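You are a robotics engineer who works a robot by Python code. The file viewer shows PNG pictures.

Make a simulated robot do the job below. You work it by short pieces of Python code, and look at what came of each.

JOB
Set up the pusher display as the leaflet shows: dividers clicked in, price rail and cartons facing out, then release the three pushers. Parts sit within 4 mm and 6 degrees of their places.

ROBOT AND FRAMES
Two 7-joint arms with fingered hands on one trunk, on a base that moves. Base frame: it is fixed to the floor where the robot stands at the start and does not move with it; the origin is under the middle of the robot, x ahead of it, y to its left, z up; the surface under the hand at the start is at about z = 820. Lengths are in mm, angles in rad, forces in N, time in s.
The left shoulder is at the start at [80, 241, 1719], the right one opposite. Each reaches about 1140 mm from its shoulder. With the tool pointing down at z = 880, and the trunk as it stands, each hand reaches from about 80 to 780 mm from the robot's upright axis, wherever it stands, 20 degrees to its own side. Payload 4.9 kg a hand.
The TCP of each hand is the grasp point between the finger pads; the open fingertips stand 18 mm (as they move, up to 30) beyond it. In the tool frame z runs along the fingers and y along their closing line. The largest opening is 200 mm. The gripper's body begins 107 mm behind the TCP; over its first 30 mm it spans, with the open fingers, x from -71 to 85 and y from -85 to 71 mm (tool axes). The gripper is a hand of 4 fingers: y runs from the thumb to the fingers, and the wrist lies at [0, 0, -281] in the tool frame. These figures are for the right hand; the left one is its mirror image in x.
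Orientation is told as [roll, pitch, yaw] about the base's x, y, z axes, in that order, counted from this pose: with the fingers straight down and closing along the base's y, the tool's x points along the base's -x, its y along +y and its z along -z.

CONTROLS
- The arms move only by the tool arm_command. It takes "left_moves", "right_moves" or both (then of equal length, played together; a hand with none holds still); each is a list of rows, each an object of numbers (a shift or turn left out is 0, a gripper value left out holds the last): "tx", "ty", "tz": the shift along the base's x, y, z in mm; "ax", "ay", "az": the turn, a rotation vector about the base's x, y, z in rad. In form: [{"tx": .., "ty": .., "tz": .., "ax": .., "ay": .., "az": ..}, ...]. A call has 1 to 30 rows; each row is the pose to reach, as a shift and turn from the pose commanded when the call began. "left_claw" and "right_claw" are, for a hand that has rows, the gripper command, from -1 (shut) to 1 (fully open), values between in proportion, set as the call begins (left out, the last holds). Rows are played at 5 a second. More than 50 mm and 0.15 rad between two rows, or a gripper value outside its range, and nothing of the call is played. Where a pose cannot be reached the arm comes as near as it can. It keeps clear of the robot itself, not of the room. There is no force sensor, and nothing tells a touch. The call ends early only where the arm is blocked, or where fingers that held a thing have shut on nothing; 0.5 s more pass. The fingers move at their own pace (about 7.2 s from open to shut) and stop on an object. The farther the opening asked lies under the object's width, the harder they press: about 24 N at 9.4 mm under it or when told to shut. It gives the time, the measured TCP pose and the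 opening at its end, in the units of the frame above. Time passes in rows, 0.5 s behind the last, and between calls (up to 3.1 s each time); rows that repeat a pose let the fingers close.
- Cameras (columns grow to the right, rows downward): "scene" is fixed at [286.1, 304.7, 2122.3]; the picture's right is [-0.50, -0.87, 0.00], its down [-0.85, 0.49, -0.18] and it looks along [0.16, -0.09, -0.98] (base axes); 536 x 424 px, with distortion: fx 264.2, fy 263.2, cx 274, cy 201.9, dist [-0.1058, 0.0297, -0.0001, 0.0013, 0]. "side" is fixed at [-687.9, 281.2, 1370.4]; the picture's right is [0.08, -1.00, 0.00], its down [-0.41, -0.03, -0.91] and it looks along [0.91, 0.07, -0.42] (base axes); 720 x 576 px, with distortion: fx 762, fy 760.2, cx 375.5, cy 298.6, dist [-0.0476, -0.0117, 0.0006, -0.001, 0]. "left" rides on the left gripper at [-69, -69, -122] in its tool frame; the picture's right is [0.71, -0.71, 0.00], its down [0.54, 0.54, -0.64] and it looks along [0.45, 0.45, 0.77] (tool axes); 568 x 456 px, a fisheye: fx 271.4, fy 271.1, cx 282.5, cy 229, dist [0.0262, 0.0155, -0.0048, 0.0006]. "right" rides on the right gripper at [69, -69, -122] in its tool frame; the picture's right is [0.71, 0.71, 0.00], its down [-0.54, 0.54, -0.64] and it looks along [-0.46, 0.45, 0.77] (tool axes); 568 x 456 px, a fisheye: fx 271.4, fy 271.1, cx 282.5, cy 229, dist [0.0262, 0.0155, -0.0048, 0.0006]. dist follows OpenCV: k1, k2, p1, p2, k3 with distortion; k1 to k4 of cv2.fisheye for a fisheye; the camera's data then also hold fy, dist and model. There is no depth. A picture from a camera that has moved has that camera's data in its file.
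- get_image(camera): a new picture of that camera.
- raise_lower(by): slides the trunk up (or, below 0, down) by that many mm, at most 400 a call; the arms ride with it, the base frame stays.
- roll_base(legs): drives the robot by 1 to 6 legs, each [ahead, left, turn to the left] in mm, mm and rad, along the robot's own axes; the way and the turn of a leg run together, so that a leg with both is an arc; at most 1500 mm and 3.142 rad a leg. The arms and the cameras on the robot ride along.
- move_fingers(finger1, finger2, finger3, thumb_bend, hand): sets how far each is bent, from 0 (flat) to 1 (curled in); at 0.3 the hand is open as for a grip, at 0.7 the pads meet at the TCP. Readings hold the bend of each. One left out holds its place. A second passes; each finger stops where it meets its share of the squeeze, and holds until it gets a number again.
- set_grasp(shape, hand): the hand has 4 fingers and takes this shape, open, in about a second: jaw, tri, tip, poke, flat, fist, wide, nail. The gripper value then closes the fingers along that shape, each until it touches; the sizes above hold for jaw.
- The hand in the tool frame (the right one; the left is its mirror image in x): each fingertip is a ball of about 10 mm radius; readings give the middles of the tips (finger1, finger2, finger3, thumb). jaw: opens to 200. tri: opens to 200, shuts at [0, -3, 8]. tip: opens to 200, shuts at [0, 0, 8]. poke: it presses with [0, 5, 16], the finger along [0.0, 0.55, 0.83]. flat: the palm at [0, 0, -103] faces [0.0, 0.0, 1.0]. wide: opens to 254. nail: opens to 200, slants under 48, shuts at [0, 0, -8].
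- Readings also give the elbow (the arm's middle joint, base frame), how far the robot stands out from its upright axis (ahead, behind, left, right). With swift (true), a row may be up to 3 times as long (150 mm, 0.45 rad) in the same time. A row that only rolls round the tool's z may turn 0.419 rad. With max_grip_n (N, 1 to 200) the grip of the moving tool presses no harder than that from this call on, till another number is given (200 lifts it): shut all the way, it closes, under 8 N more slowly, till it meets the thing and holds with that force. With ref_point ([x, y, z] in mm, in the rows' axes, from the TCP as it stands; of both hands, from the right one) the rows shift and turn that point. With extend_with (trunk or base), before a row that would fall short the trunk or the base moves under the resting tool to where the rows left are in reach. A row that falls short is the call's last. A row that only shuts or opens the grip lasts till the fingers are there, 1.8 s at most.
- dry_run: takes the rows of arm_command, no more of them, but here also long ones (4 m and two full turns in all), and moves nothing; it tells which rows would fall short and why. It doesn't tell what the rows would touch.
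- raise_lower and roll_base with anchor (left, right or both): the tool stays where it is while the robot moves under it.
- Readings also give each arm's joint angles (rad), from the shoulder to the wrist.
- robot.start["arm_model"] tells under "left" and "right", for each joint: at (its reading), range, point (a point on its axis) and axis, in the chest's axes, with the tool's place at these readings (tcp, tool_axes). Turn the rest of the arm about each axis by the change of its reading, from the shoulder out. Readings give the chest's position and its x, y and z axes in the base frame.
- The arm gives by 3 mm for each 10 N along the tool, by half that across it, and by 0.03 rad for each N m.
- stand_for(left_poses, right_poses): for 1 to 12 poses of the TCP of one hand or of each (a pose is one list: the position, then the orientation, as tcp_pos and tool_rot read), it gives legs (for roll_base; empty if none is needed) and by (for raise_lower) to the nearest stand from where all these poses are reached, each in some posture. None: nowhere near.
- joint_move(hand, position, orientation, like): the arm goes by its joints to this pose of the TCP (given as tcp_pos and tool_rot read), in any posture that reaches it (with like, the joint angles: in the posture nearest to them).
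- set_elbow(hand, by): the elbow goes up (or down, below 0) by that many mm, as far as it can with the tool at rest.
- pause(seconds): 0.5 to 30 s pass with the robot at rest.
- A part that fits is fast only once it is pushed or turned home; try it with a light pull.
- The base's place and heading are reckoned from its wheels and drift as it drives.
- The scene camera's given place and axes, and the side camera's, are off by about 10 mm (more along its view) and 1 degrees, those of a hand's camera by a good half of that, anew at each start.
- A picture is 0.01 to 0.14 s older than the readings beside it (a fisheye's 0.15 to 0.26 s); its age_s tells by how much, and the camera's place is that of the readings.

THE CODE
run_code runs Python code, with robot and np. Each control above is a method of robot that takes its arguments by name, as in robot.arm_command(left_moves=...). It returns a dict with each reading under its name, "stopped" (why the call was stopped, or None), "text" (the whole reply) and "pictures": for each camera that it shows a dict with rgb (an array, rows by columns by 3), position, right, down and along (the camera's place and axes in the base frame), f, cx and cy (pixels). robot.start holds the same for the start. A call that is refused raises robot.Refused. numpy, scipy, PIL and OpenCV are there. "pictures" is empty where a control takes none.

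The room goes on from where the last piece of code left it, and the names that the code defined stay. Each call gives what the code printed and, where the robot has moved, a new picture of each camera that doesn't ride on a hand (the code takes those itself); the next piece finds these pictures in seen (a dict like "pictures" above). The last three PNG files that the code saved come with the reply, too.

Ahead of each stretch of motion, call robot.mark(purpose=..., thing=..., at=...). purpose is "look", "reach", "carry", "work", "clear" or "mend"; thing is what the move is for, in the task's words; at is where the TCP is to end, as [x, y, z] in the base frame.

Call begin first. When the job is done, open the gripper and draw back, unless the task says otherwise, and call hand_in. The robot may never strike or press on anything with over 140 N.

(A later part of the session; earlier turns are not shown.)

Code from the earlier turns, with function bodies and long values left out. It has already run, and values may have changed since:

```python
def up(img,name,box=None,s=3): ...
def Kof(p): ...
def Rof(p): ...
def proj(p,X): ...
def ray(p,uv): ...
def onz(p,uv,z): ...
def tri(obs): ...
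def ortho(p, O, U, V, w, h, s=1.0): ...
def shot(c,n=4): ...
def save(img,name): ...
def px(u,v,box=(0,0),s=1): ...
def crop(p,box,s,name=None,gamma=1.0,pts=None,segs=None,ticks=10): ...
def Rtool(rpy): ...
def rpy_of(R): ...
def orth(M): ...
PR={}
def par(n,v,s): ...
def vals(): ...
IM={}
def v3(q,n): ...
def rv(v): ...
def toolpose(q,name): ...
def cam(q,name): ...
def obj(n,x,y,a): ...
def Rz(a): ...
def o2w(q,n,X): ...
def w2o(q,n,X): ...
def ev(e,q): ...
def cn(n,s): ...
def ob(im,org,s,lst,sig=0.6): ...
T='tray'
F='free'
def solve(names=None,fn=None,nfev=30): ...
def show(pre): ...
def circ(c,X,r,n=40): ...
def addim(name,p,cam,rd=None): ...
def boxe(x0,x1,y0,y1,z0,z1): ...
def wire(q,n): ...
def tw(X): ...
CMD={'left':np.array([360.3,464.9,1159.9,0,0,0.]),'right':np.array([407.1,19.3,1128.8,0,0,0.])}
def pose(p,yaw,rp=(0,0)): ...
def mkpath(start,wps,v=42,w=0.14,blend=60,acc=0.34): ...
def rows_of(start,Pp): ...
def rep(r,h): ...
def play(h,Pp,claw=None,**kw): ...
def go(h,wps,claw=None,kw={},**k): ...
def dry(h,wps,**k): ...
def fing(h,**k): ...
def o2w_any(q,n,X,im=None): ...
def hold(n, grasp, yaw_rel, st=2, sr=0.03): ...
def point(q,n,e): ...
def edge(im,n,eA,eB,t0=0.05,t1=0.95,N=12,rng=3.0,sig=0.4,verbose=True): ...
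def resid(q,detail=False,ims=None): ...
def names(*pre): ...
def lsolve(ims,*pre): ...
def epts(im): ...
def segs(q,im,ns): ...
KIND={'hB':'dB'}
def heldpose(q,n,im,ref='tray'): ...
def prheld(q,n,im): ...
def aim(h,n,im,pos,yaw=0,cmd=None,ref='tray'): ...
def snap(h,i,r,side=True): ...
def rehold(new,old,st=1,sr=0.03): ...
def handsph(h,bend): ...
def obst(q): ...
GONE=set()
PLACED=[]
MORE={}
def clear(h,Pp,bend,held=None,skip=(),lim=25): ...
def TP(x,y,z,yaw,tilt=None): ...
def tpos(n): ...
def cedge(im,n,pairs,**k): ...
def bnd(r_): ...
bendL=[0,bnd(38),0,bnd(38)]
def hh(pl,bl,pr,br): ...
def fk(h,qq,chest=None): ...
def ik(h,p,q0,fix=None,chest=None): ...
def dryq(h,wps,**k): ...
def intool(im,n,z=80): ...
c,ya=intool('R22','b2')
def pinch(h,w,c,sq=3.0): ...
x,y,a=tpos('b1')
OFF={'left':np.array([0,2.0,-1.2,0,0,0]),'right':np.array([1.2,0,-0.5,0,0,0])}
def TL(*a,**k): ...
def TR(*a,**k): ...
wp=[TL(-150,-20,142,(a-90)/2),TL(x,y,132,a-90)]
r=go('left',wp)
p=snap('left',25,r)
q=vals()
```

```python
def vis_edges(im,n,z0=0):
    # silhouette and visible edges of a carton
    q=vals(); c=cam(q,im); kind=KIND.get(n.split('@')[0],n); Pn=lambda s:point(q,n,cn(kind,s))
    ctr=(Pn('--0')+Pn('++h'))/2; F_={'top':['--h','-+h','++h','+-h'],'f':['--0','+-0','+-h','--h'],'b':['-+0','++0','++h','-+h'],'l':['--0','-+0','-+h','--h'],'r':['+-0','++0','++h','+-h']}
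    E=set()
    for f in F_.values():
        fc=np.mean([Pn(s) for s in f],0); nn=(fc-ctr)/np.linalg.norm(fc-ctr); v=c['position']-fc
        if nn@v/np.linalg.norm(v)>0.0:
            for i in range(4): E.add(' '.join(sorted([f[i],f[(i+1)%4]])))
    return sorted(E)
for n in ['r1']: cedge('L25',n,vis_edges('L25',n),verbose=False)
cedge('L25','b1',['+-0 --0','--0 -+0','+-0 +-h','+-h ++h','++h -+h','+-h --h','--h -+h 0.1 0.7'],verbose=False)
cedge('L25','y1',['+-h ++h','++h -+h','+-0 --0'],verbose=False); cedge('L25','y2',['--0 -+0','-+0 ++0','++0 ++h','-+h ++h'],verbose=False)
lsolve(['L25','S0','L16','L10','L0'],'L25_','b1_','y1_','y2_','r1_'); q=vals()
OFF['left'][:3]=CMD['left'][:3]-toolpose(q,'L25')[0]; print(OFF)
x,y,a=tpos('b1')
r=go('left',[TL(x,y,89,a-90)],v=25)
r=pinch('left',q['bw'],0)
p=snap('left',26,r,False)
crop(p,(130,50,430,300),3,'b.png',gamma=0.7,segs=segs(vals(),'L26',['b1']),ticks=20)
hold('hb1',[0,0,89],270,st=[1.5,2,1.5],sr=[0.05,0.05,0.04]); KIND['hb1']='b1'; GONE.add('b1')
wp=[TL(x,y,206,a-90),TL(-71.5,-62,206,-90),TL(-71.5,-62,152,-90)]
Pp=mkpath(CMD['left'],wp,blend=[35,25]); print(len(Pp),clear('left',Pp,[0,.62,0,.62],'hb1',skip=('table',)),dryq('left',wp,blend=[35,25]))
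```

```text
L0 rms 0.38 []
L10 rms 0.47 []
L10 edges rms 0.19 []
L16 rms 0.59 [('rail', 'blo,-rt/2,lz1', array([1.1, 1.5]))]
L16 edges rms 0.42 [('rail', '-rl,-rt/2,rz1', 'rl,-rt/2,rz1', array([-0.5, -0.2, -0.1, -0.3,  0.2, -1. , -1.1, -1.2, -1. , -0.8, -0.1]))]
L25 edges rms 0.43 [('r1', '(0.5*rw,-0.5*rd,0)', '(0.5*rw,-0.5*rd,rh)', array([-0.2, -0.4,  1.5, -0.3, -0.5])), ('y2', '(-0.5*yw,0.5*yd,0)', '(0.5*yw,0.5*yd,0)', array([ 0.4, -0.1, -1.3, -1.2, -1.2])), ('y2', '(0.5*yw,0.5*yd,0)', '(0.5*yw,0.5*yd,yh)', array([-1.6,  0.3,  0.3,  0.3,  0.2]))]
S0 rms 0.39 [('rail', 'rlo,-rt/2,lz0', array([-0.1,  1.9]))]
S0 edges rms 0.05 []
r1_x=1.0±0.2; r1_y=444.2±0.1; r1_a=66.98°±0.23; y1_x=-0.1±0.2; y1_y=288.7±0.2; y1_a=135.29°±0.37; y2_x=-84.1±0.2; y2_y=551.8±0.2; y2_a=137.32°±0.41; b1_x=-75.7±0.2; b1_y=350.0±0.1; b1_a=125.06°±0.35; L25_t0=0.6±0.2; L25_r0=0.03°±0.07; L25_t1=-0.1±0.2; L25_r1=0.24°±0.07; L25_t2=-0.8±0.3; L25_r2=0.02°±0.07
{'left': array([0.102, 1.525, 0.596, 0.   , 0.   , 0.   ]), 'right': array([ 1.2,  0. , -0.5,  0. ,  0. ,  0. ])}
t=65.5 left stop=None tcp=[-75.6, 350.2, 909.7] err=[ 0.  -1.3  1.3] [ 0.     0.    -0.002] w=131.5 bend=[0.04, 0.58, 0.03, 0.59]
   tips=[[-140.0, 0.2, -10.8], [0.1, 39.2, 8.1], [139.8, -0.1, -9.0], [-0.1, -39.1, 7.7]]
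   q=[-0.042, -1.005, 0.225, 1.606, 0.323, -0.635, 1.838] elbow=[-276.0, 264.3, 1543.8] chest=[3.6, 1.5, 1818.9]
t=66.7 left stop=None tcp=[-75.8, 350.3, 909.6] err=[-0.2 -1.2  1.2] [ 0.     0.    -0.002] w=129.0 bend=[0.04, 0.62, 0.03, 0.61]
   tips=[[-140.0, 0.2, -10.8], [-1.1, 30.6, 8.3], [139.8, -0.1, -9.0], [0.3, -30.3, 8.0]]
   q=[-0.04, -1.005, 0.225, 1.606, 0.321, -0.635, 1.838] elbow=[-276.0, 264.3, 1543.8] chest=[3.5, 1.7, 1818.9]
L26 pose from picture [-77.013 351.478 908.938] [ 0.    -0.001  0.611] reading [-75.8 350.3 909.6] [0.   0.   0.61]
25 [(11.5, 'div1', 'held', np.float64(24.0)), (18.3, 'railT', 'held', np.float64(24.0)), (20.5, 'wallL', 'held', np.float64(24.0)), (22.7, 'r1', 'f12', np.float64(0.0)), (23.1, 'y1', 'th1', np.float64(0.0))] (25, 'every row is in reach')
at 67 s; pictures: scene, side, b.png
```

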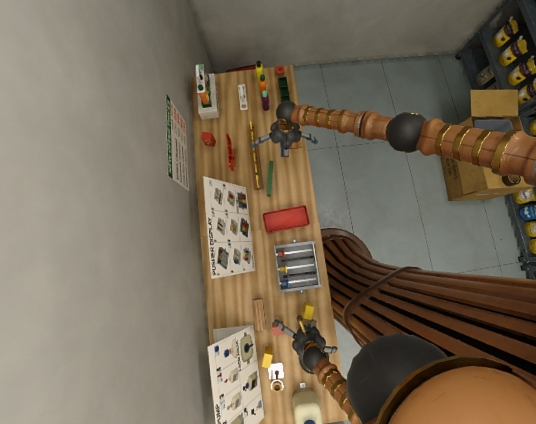

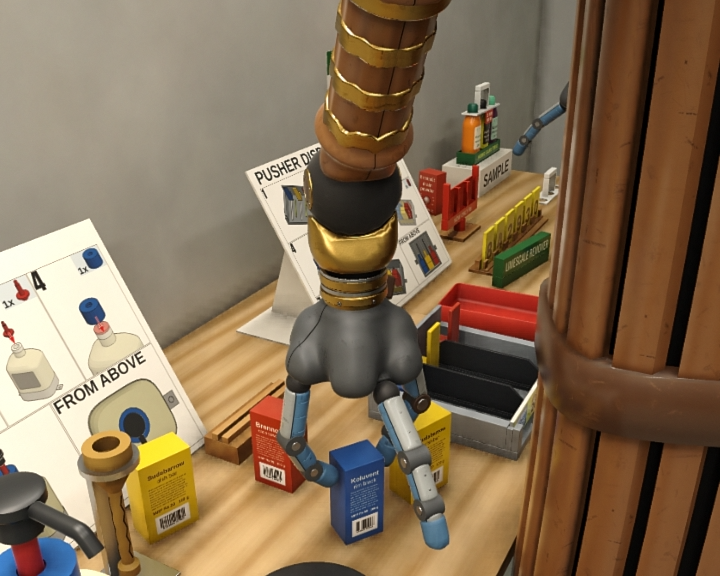

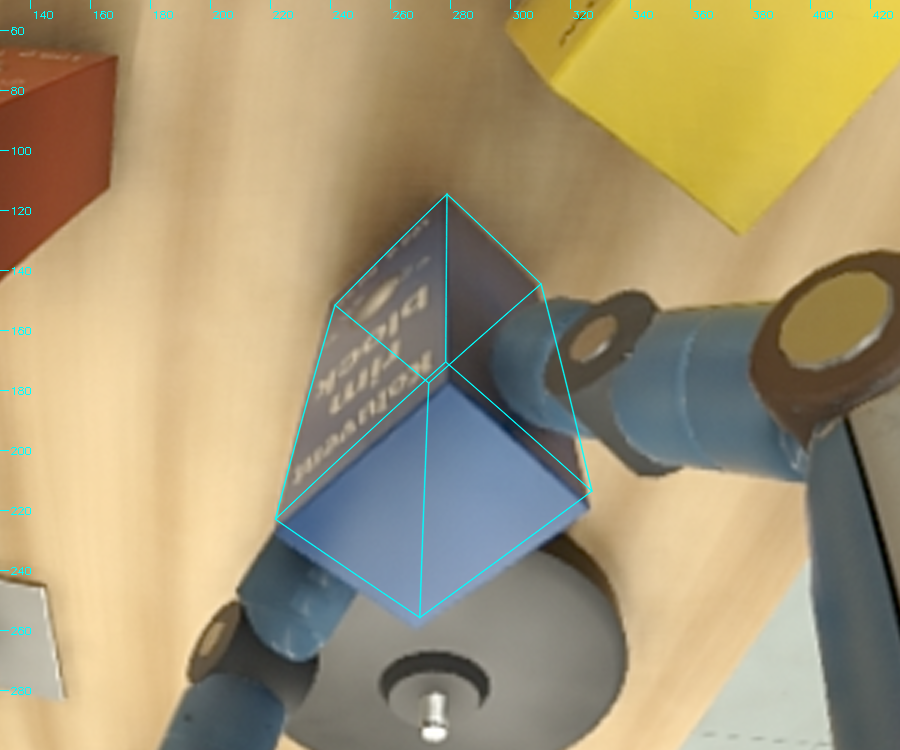

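```python
robot.mark(purpose='carry',thing='blue carton',at=list(TL(-71.5,-67,101,0)[:3]))
r=play('left',Pp)
p=snap('left',27,r); q=vals()
crop(p,(110,20,430,320),4,'a.png',gamma=0.7,segs=segs(q,'L27',['tray','hb1@L27']),ticks=20)
crop(p,(110,20,430,320),4,'b.png',gamma=0.7,ticks=20)
crop(IM['S27']['p'],(420,280,560,450),7,'c.png',gamma=0.7,segs=segs(q,'S27',['hb1@L27']))
```

```text
t=72.1 left stop=None tcp=[104.3, 193.6, 971.6] err=[ 0.1 -1.9  0.2] [-0.002  0.005  0.003] w=129.1 bend=[0.04, 0.62, 0.02, 0.61]
   tips=[[-140.0, 0.2, -10.8], [-0.5, 30.1, 6.6], [139.8, -0.1, -9.0], [0.3, -30.3, 8.0]]
   q=[-0.798, -0.812, -0.038, 1.899, -0.028, -1.089, 0.435] elbow=[-128.7, 450.7, 1481.2] chest=[4.6, 1.9, 1819.7]
L27 pose from picture [103.66  194.738 970.276] [-0.005 -0.006 -1.973] reading [104.3 193.6 971.6] [-0.004 -0.004 -1.973]
at 72 s; pictures: scene, side, a.png, b.png, c.png
```

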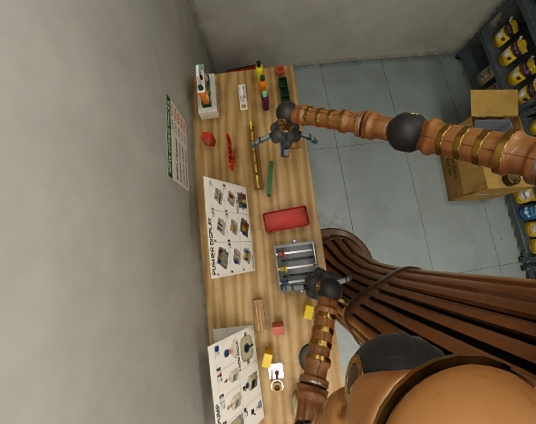

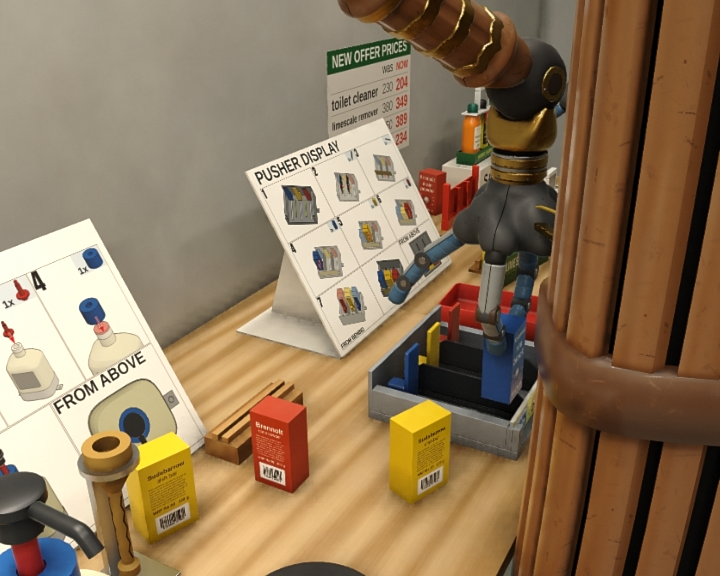

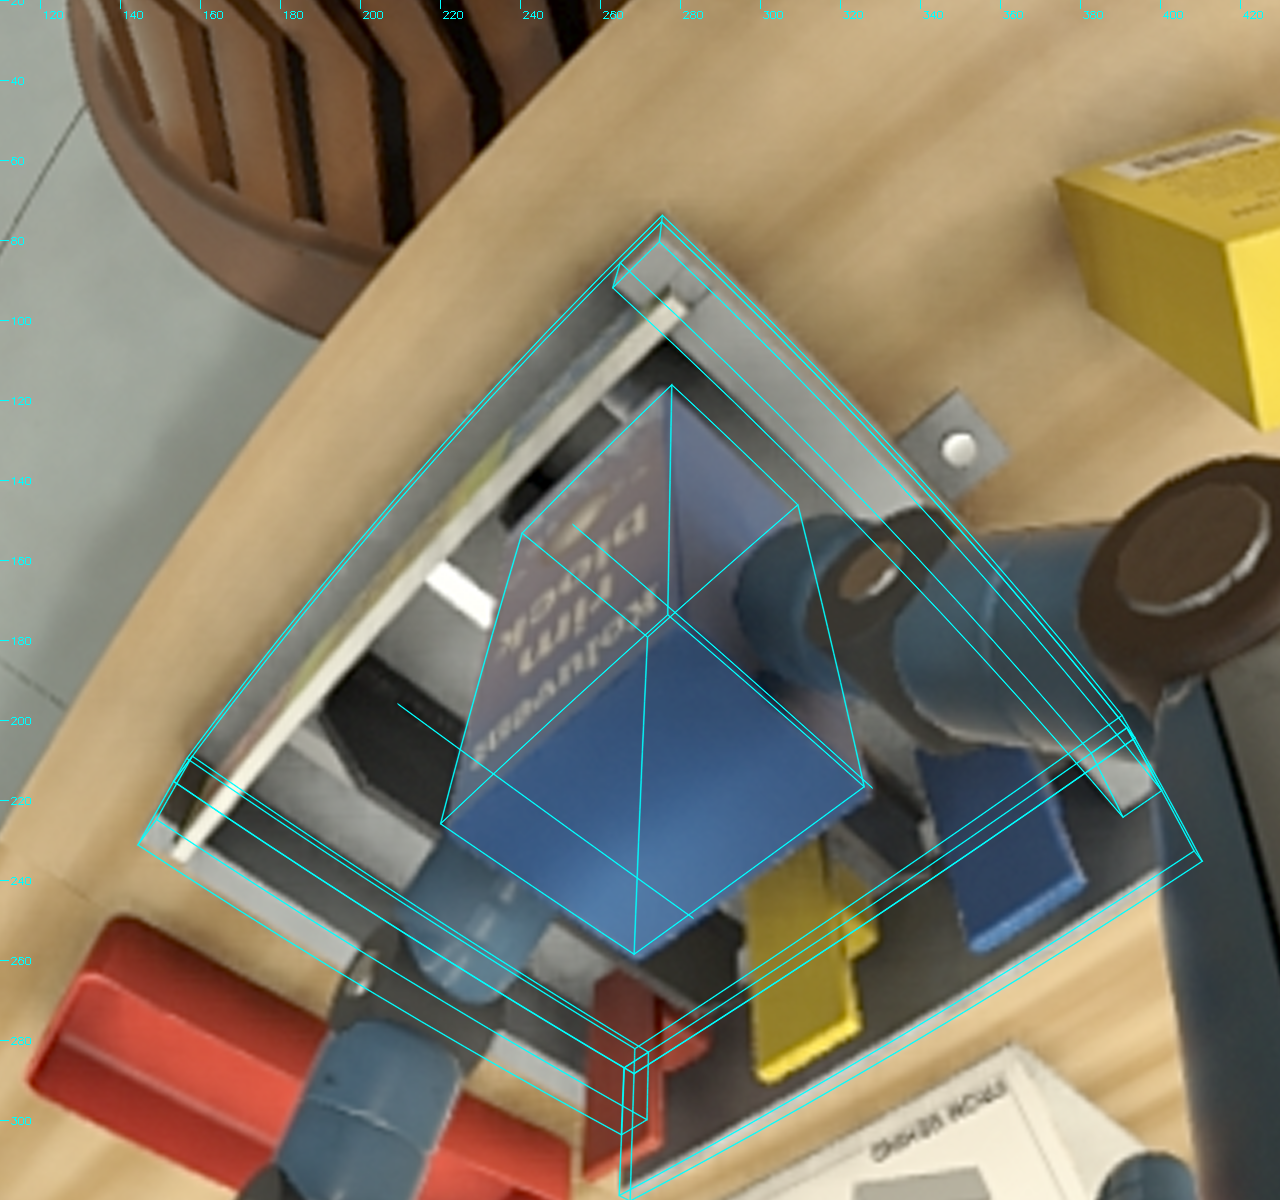

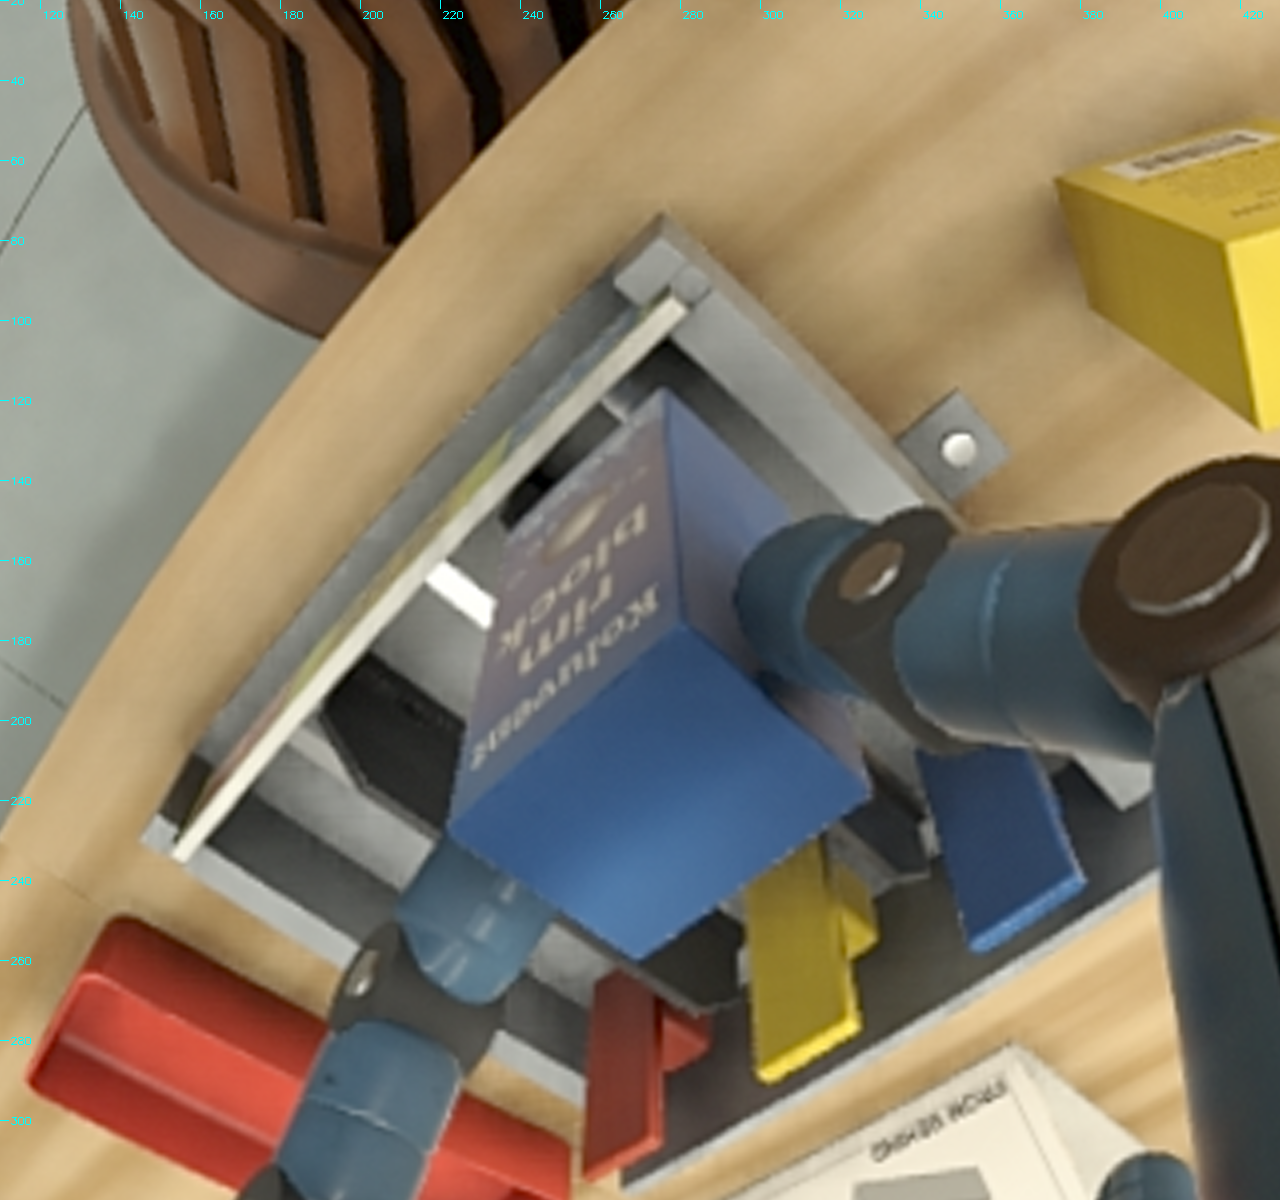

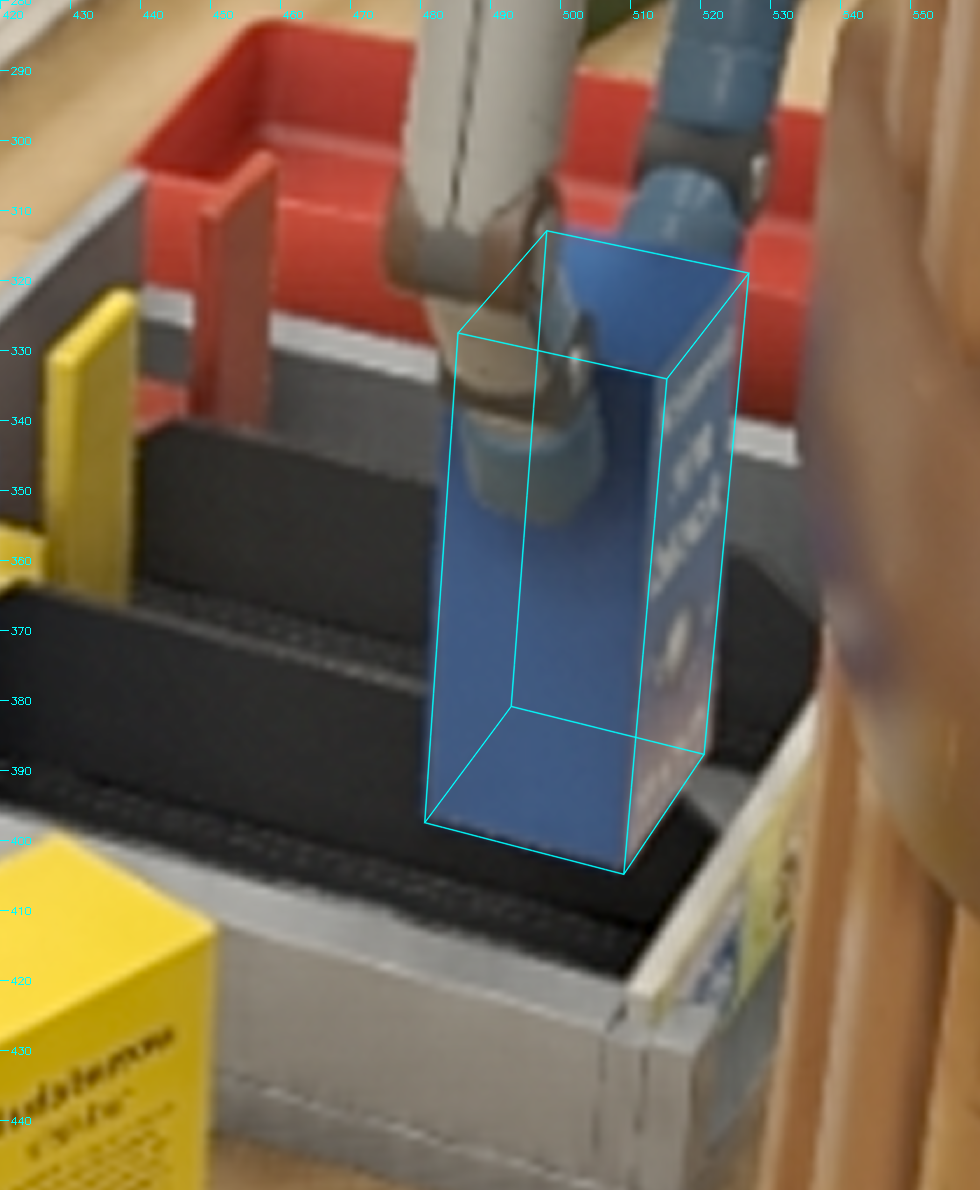

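```python
def obc(im,org,s,n,lst,sig=0.6):
    kind=KIND.get(n.split('@')[0],n); ob(im,org,s,[(n,cn(kind,e),u,v) for e,u,v in lst],sig)
H='hb1@L27'
obc('L27',(110,20),4,H,[('--0',664,387),('--h',683,624),('+-h',446,827),('++h',638,962),('-+h',872,795)])
ob('L27',(110,20),4,[(T,'-W,-D,0',663,211),(T,'-W,-D,hs',659,236),(T,'-W+ts,-D,hs',612,283),(T,'W,-D,hs',139,839),(T,'-W+ts,D-tb,hs',1123,811),(T,'W,D-tb,hB',619,1188)])
lsolve(['L27'],'L27_','hb1_')
cedge('L27',H,['--0 +-0','+-0 +-h','+-h ++h','++h -+h'],rng=2); cedge('S27',H,['--0 -+0','-+0 -+h 0.1 0.65','--0 +-0','+-0 +-h'],rng=2,sig=.3)
lsolve(['L27','S27'],'L27_','hb1_'); q=vals(); prheld(q,'hb1','L27')
c=cam(q,'L27'); print('rail back top edge',[w2o(q,'tray',onz(c,(110+u/4,20+v/4),q['z0']+47.2)).round(1) for u,v in[(689,312),(184,865)]])
tg=aim('left','hb1','L27',[-71.5,-66.5,q['hb']-0.6]); m1=aim('left','hb1','L27',[-71.5,-65,48]); m2=aim('left','hb1','L27',[-71.5,-66.2,22]); print(tg)
```

```text
L27 rms 0.33 []
hb1_t0=1.2±0.3; hb1_r0=-1.14°±0.32; hb1_t1=-0.3±0.3; hb1_r1=-1.46°±0.33; hb1_t2=-0.8±0.6; hb1_r2=1.46°±0.39; L27_t0=0.6±0.3; L27_r0=0.02°±0.10; L27_t1=0.2±0.3; L27_r1=-0.12°±0.10; L27_t2=0.7±0.5; L27_r2=-0.02°±0.08
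L27 hb1@L27 (-0.5*bw,-0.5*bd,0) | (0.5*bw,-0.5*bd,0) 5 [0.8 0.5 0.7 0.9 0.8]
L27 hb1@L27 (0.5*bw,-0.5*bd,0) | (0.5*bw,-0.5*bd,bh) 5 [ 1.1  0.3  0.  -0.3  0.3]
L27 hb1@L27 (0.5*bw,-0.5*bd,bh) | (0.5*bw,0.5*bd,bh) 5 [0.9 0.  0.4 0.2 0.2]
L27 hb1@L27 (0.5*bw,0.5*bd,bh) | (-0.5*bw,0.5*bd,bh) 5 [0.5 0.5 0.3 0.5 0.2]
S27 hb1@L27 (-0.5*bw,-0.5*bd,0) | (-0.5*bw,0.5*bd,0) 5 [-1.2 -1.2 -1.2 -1.  -0.9]
S27 hb1@L27 (-0.5*bw,0.5*bd,0) | (-0.5*bw,0.5*bd,bh) 5 [-0.8 -0.7 -0.7 -0.7 -0.4]
S27 hb1@L27 (-0.5*bw,-0.5*bd,0) | (0.5*bw,-0.5*bd,0) 5 [0.1 0.1 0.1 0.1 0.1]
S27 hb1@L27 (0.5*bw,-0.5*bd,0) | (0.5*bw,-0.5*bd,bh) 5 [-0.3 -0.3 -1.3 -0.3  0. ]
L27 rms 0.49 []
L27 edges rms 0.41 []
S27 edges rms 0.34 []
hb1_t0=1.3±0.2; hb1_r0=-0.93°±0.27; hb1_t1=-0.1±0.3; hb1_r1=-1.74°±0.16; hb1_t2=-0.7±0.4; hb1_r2=1.55°±0.28; L27_t0=0.6±0.3; L27_r0=-0.00°±0.09; L27_t1=0.7±0.2; L27_r1=-0.19°±0.10; L27_t2=-0.2±0.3; L27_r2=-0.03°±0.08
hb1 in tray [-70.27 -62.78  63.71] [-1.93 -0.87 -1.41]
rail back top edge [array([-103.3,  -84.3,   47.2]), array([102.4, -84.2,  47.2])]
[101.602 189.338 919.441  -0.014   0.034  -1.951]
at 72 s; pictures: none, as the robot has not moved
```

```python
tg=aim('left','hb1','L27',[-71.5,-66.8,q['hb']-0.6]); m1=aim('left','hb1','L27',[-71.5,-64,52]); m2=aim('left','hb1','L27',[-71.5,-66,22])
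r=go('left',[m1,m2,tg],v=14,blend=4)
crop(shot('side'),(420,280,560,450),5,'c.png',gamma=0.7)
robot.mark(purpose='clear',thing='blue carton',at=list(tg[:3]+[0,0,50]))
r=fing('left',finger2=bnd(36),thumb_bend=bnd(36))
def placed(n,kind,x,y):
    q=vals(); X=o2w(q,'tray',[x,y,0]); par(n+'_x',X[0],3);par(n+'_y',X[1],3);par(n+'_a',q['tray_a'],0.05); KIND[n]=kind; PLACED.append(n)
_o2w=o2w
def o2w(q,n,X): return np.asarray(X,float)@Rz(q[n+'_a']).T+[q[n+'_x'],q[n+'_y'],q['z0']+(q['hb'] if n in PLACED else 0)]
_ob=obst
def obst(q):
    B=_ob(q)
    for n in PLACED: B[n][0][2]-=q['hb']
    return B
placed('B1','b1',-71.5,-66.8)
p=snap('left',28,r); q=vals()
crop(p,(110,20,430,320),3.5,'a.png',gamma=0.7,segs=segs(q,'L28',['tray','B1']),ticks=20)
x,y,a=tpos('y2'); bendL=[0,bnd(36),0,bnd(36)]
print(x,y,a)
for yaw in (a-180,a-360):
  for tl in (0,-5,5):
    tv=Rz(np.radians(a-180))@[0,tl,0]
    print(round(yaw),tl,clear('left',[TL(x,y,190,yaw,tv),TL(x,y,91,yaw,tv)],bendL,skip=('y2',)))
```

```text
t=73.7 left stop=None tcp=[102.6, 187.5, 920.2] err=[ 1.1 -1.6  0.8] [-0.001  0.002  0.003] w=129.1 bend=[0.04, 0.62, 0.02, 0.61]
   tips=[[-140.0, 0.2, -10.8], [-0.5, 30.1, 6.6], [139.8, -0.1, -9.0], [0.3, -30.3, 8.0]]
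   q=[-0.756, -0.728, -0.073, 1.731, -0.086, -1.035, 0.478] elbow=[-118.7, 420.5, 1458.9] chest=[4.7, 1.5, 1819.7]
t=74.6 left stop=None tcp=[103.0, 187.6, 920.2] err=[ 1.5 -1.5  0.8] [-0.001  0.002  0.003] w=130.6 bend=[0.04, 0.59, 0.02, 0.59]
   tips=[[-140.0, 0.2, -10.8], [-0.7, 38.6, 8.0], [139.8, -0.1, -9.0], [0.1, -37.4, 8.0]]
   q=[-0.756, -0.728, -0.072, 1.731, -0.084, -1.033, 0.476] elbow=[-118.7, 420.5, 1458.9] chest=[4.7, 1.7, 1819.7]
L28 pose from picture [102.299 189.487 920.688] [-0.017  0.032 -1.95 ] reading [103.  187.6 920.2] [-0.016  0.032 -1.948]
-385.37641144466886 192.80020551746978 160.51387736914378
-19 0 [(0.7, 'r1', 'f12', np.float64(1.0)), (22.5, 'post', 'f30', np.float64(1.0))]
-19 -5 [(13.1, 'r1', 'f12', np.float64(1.0)), (21.6, 'post', 'th0', np.float64(1.0))]
-19 5 [(-11.8, 'r1', 'f12', np.float64(1.0)), (22.7, 'post', 'f30', np.float64(1.0))]
-199 0 [(0.7, 'r1', 'f32', np.float64(1.0)), (22.5, 'post', 'f10', np.float64(1.0))]
-199 -5 [(13.1, 'r1', 'f32', np.float64(1.0)), (21.6, 'post', 'f20', np.float64(1.0))]
-199 5 [(-11.8, 'r1', 'f32', np.float64(1.0)), (22.7, 'post', 'f10', np.float64(1.0))]
at 75 s; pictures: scene, side, c.png, a.png
```

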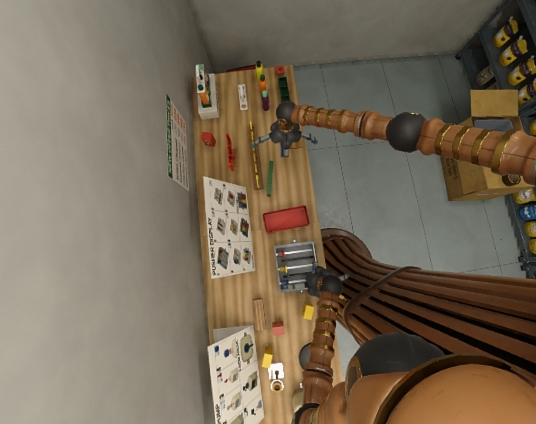

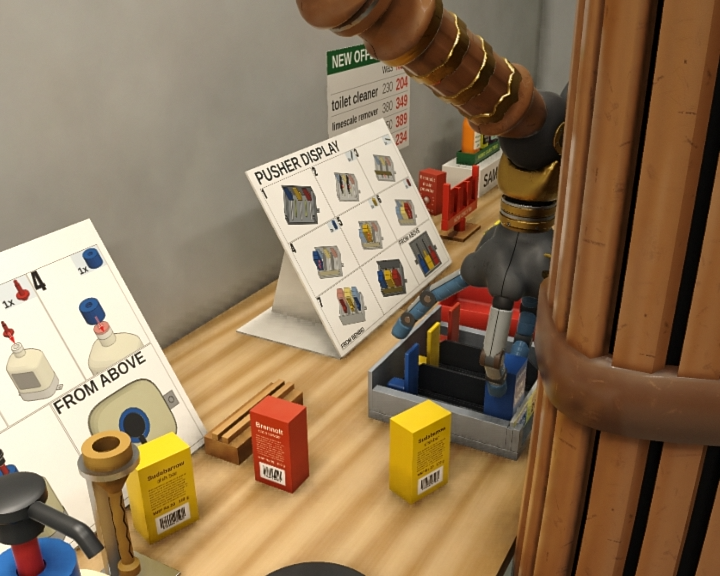

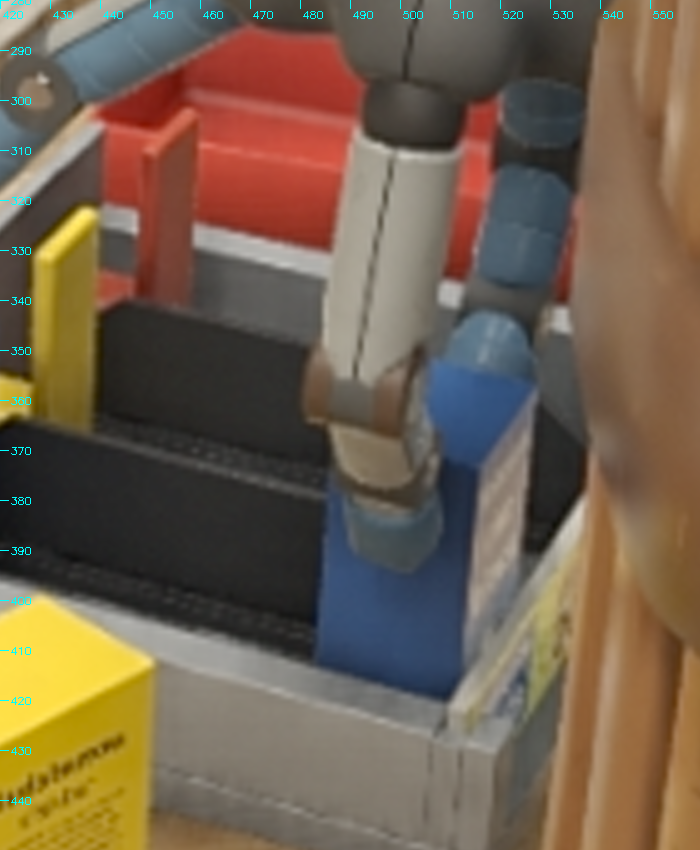

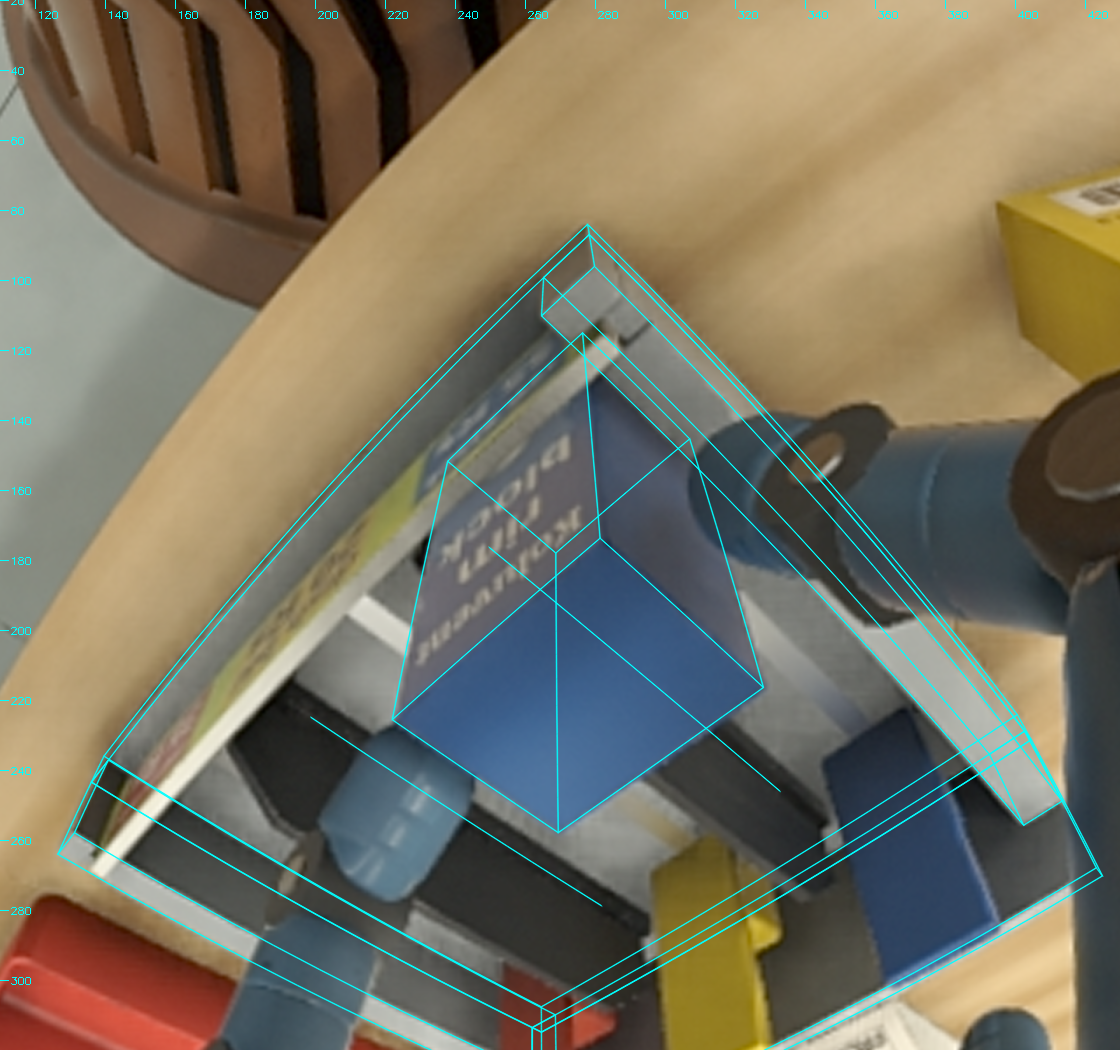

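```python
tv=Rz(np.radians(a-180))@[0,-5,0]
m=CMD['left'].copy(); m[2]+=45
wpL=[m,TL(-270,130,165,-35,tv*0.7),TL(x,y,165,a-180,tv),TL(x,y,130,a-180,tv)]
PL=mkpath(CMD['left'],wpL,blend=[18,60,18]); print(clear('left',PL,bendL),dryq('left',wpL,blend=[18,60,18]))
print(dryq('left',wpL+[TL(x,y,91,a-180,tv),TL(x,y,210,a-180,tv),TL(-3.5,-62,215,-180)]))
print('post',tw(tri([(cam(q,'S0'),(106,443)),(cam(q,'L0'),(826/2,637/2))])[0]))
```

```text
[(3.7, 'B1', 'f22', np.float64(0.0)), (23.6, 'y2', 'th2', np.float64(14.0))] (15, 'every row is in reach')
(37, 'every row is in reach')
post [-464.9  162.5  161. ]
at 75 s; pictures: scene, side
```

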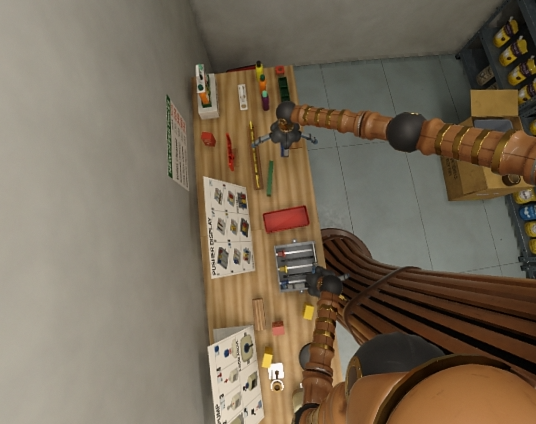

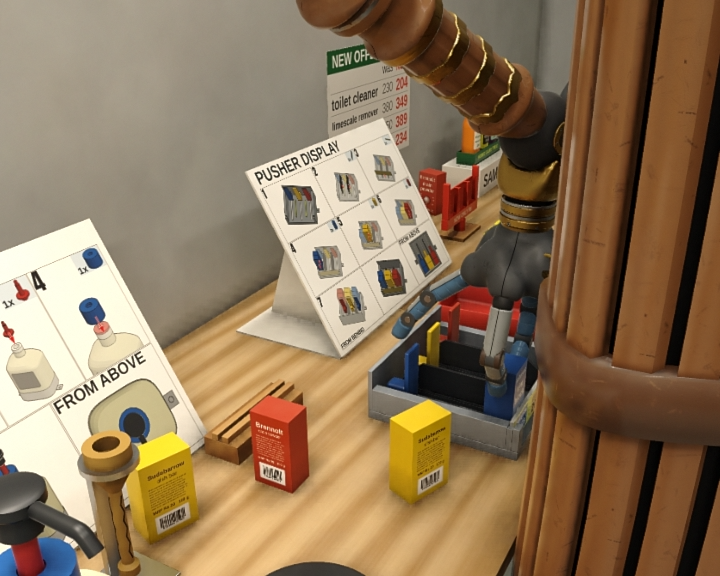

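```python
MORE['post']=(np.array([-466,162,82.]),np.eye(3),np.array([26,26,82.]))
robot.mark(purpose='reach',thing='yellow carton',at=list(TL(x,y,91,0)[:3]))
r=play('left',PL)
p=snap('left',29,r); q=vals()
crop(p,(60,0,520,380),2.6,'a.png',gamma=0.9,segs=segs(q,'L29',['y2','r1']),ticks=20)
p=snap('right',29,r,False); q=vals()
crop(p,(130,50,430,300),4,'b.png',gamma=0.7,ticks=20)
wpR=[TR(330,-20,205,0),TR(30,-22,210,-90),TR(-71.5,-18,210,-90),TR(-71.5,-18,158,-90)]
wpR=[TR(60,-22,210,-75),TR(-71.5,-18,210,-90),TR(-71.5,-18,158,-90)]
PRr=mkpath(CMD['right'],wpR,blend=[60,25]); print(clear('right',PRr,[0,.62,0,.62],'hb2'),dryq('right',wpR+[TR(-71.5,-31,102,-90)],blend=[60,25,5]),hh(CMD['left'],bendL,PRr,[0,.62,0,.62]))
```

```text
t=78.1 left stop=None tcp=[-83.5, 552.4, 949.4] err=[ 0.5 -1.  -0. ] [-0.001  0.002 -0.003] w=130.6 bend=[0.04, 0.59, 0.02, 0.59]
   tips=[[-140.0, 0.2, -10.8], [-0.7, 38.6, 8.0], [139.8, -0.1, -9.0], [0.1, -37.4, 8.0]]
   q=[-0.307, -1.033, 0.609, 1.456, 0.99, -0.707, -0.035] elbow=[-263.4, 375.1, 1562.6] chest=[2.3, 3.1, 1819.1]
L29 pose from picture [-83.333 553.113 949.053] [-0.002 -0.085 -0.75 ] reading [-83.5 552.4 949.4] [-0.002 -0.087 -0.748]
R29 pose from picture [ 700.422   -0.878 1006.39 ] [-0.001  0.001  1.108] reading [ 700.3   -1.4 1008.2] [-0.003  0.001  1.107]
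[(12.9, 'div1', 'held', np.float64(26.0)), (13.5, 'B1', 'held', np.float64(23.5)), (23.6, 'wallL', 'held', np.float64(26.0))] (28, 'every row is in reach') 164.1
at 78 s; pictures: scene, side, a.png, b.png
```

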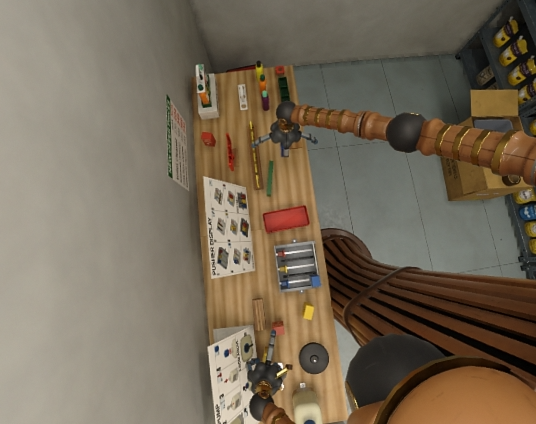

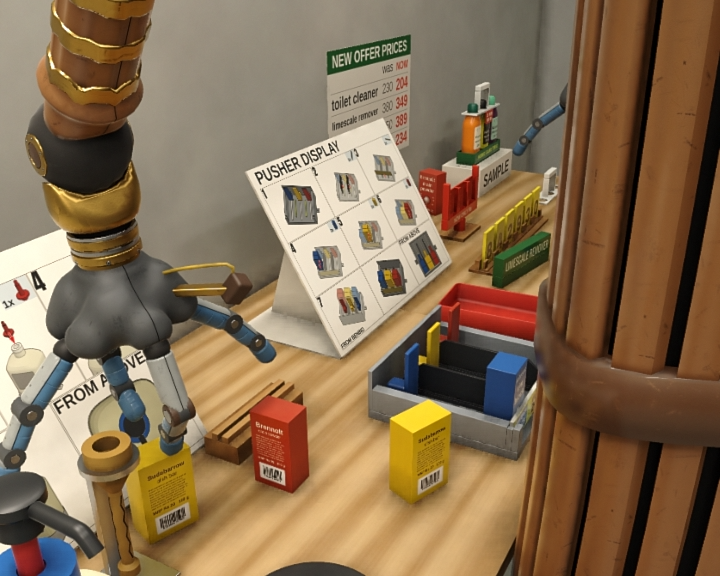

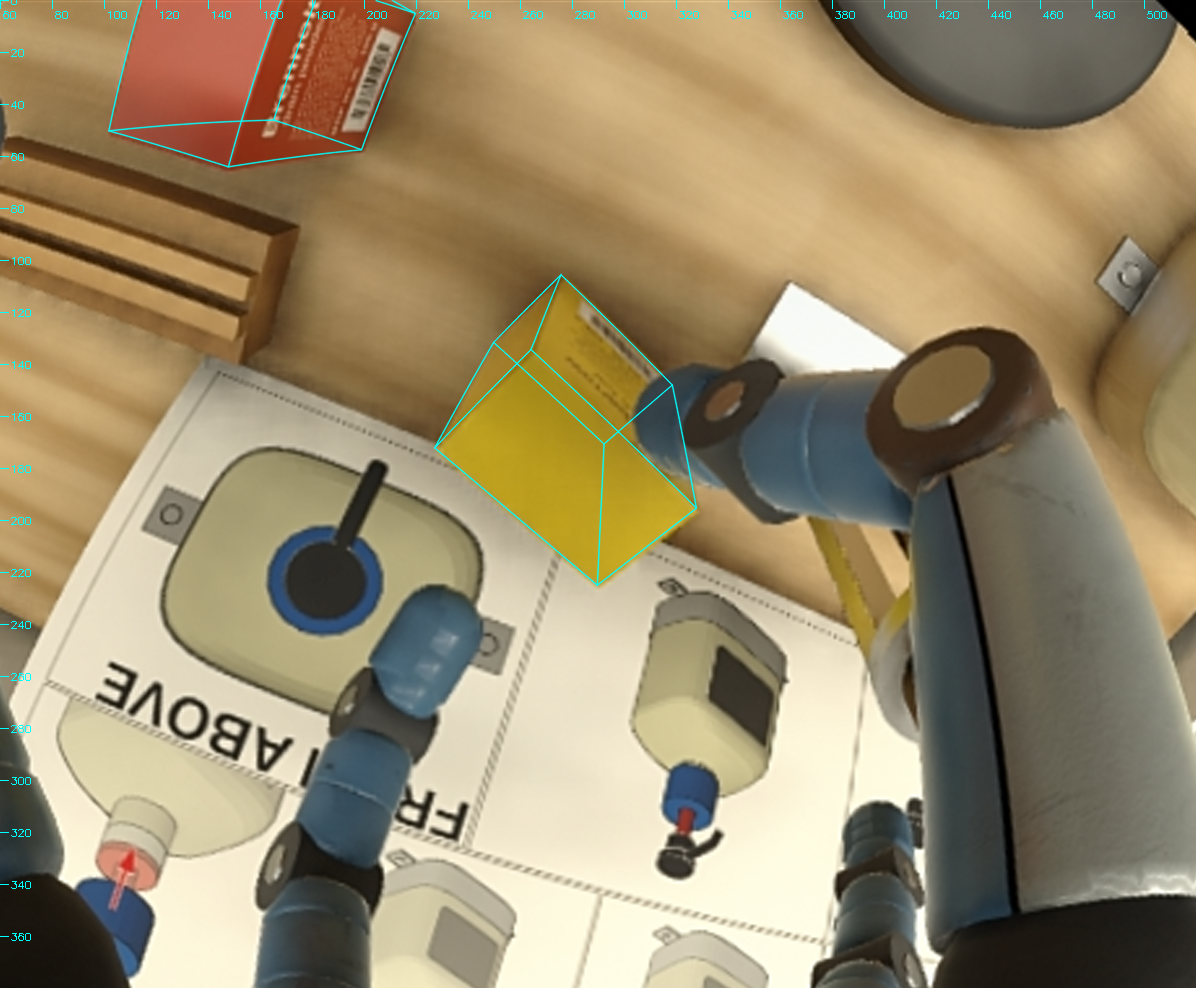

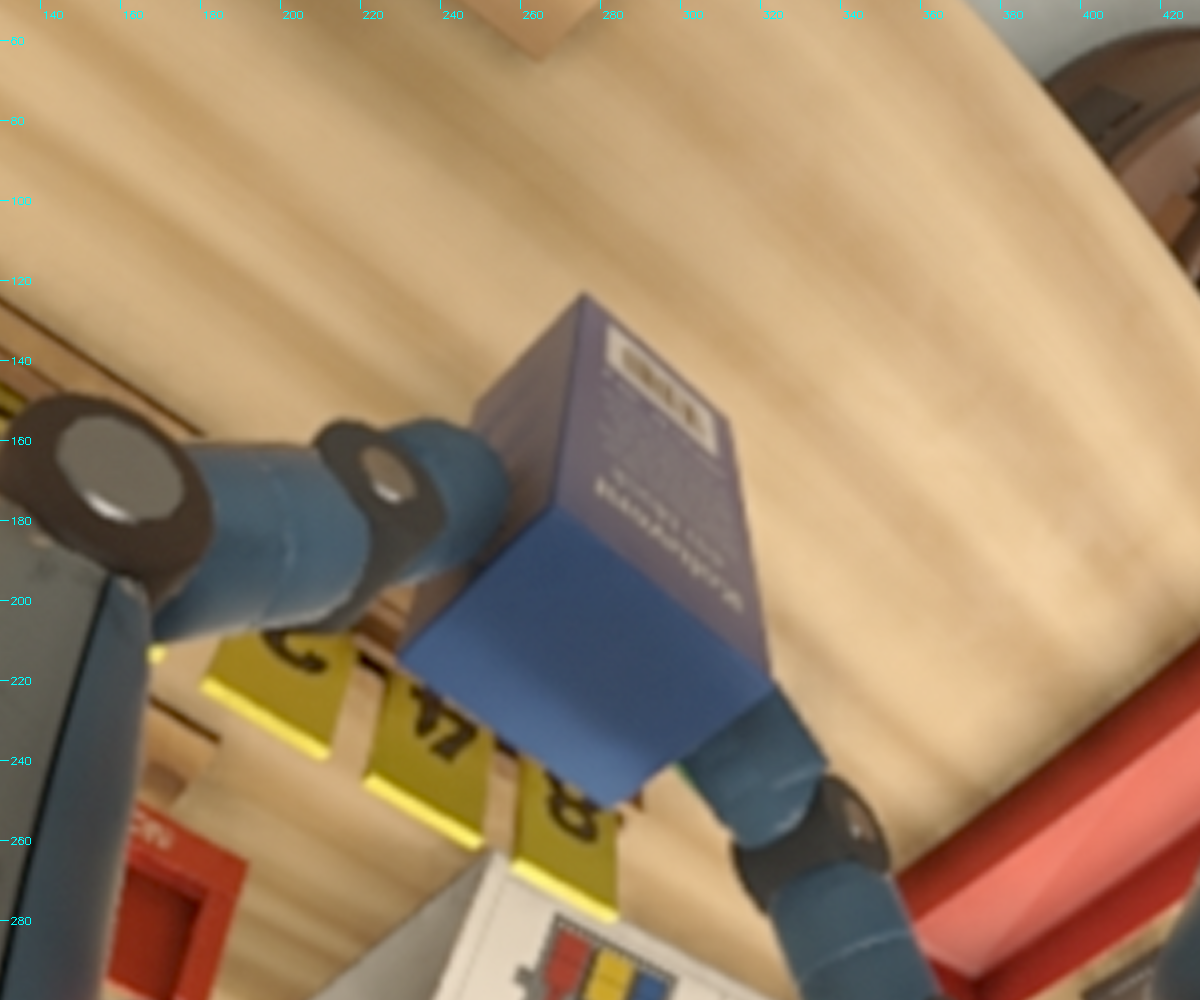

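```python
obc('R29',(130,50),4,'hb2@R29',[('-+0',584,290),('++0',731,420),('++h',775,684),('+-h',611,813),('--h',395,658),('-+h',556,505),('--0',473,408)])
lsolve(['R29'],'hb2_')
wpR=[TR(40,-14,180,-75),TR(-71.5,-14,162,-90)]
PRr=mkpath(CMD['right'],wpR,blend=[60]); c=clear('right',PRr,[0,.62,0,.62],'hb2'); d=dryq('right',wpR+[TR(-71.5,-31,102,-90)],blend=[60,5]); print(c,d)
assert c[0][0]>10 and 'every' in d[1]
robot.mark(purpose='carry',thing='blue carton',at=list(TR(-71.5,-31,102,0)[:3]))
r=play('right',PRr)
p=snap('right',30,r); rehold('hb2b','hb2'); q=vals()
crop(p,(110,20,460,330),3.5,'a.png',gamma=0.7,segs=segs(q,'R30',['tray','hb2@R30','B1']),ticks=20)
crop(p,(110,20,460,330),4,'b.png',gamma=0.7,ticks=20)
crop(IM['S30']['p'],(400,260,560,450),6,'c.png',gamma=0.7,segs=segs(q,'S30',['hb2@R30','B1']))
```

```text
R29 rms 0.46 []
hb2_t0=-0.3±0.4; hb2_r0=-1.67°±0.24; hb2_t1=1.6±0.4; hb2_r1=0.63°±0.24; hb2_t2=-1.6±0.7; hb2_r2=-1.95°±0.36
[(16.3, 'B1', 'held', np.float64(22.5)), (17.7, 'div1', 'held', np.float64(25.0))] (27, 'every row is in reach')
t=83.8 right stop=None tcp=[121.6, 239.2, 980.3] err=[-2.6  1.1 -0. ] [-0.002 -0.     0.007] w=128.9 bend=[0.04, 0.62, 0.03, 0.63]
   tips=[[139.6, 0.5, -10.5], [2.3, 31.6, 7.8], [-139.9, -0.8, -10.0], [0.6, -28.6, 8.3]]
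   q=[-0.59, 0.154, -1.054, 1.304, 0.138, -1.381, 2.012] elbow=[135.0, -163.0, 1384.0] chest=[-1.2, 5.3, 1819.9]
R30 pose from picture [120.202 237.536 979.28 ] [-0.001 -0.002 -1.969] reading [121.6 239.2 980.3] [ 0.001 -0.002 -1.969]
at 84 s; pictures: scene, side, a.png, b.png, c.png
```

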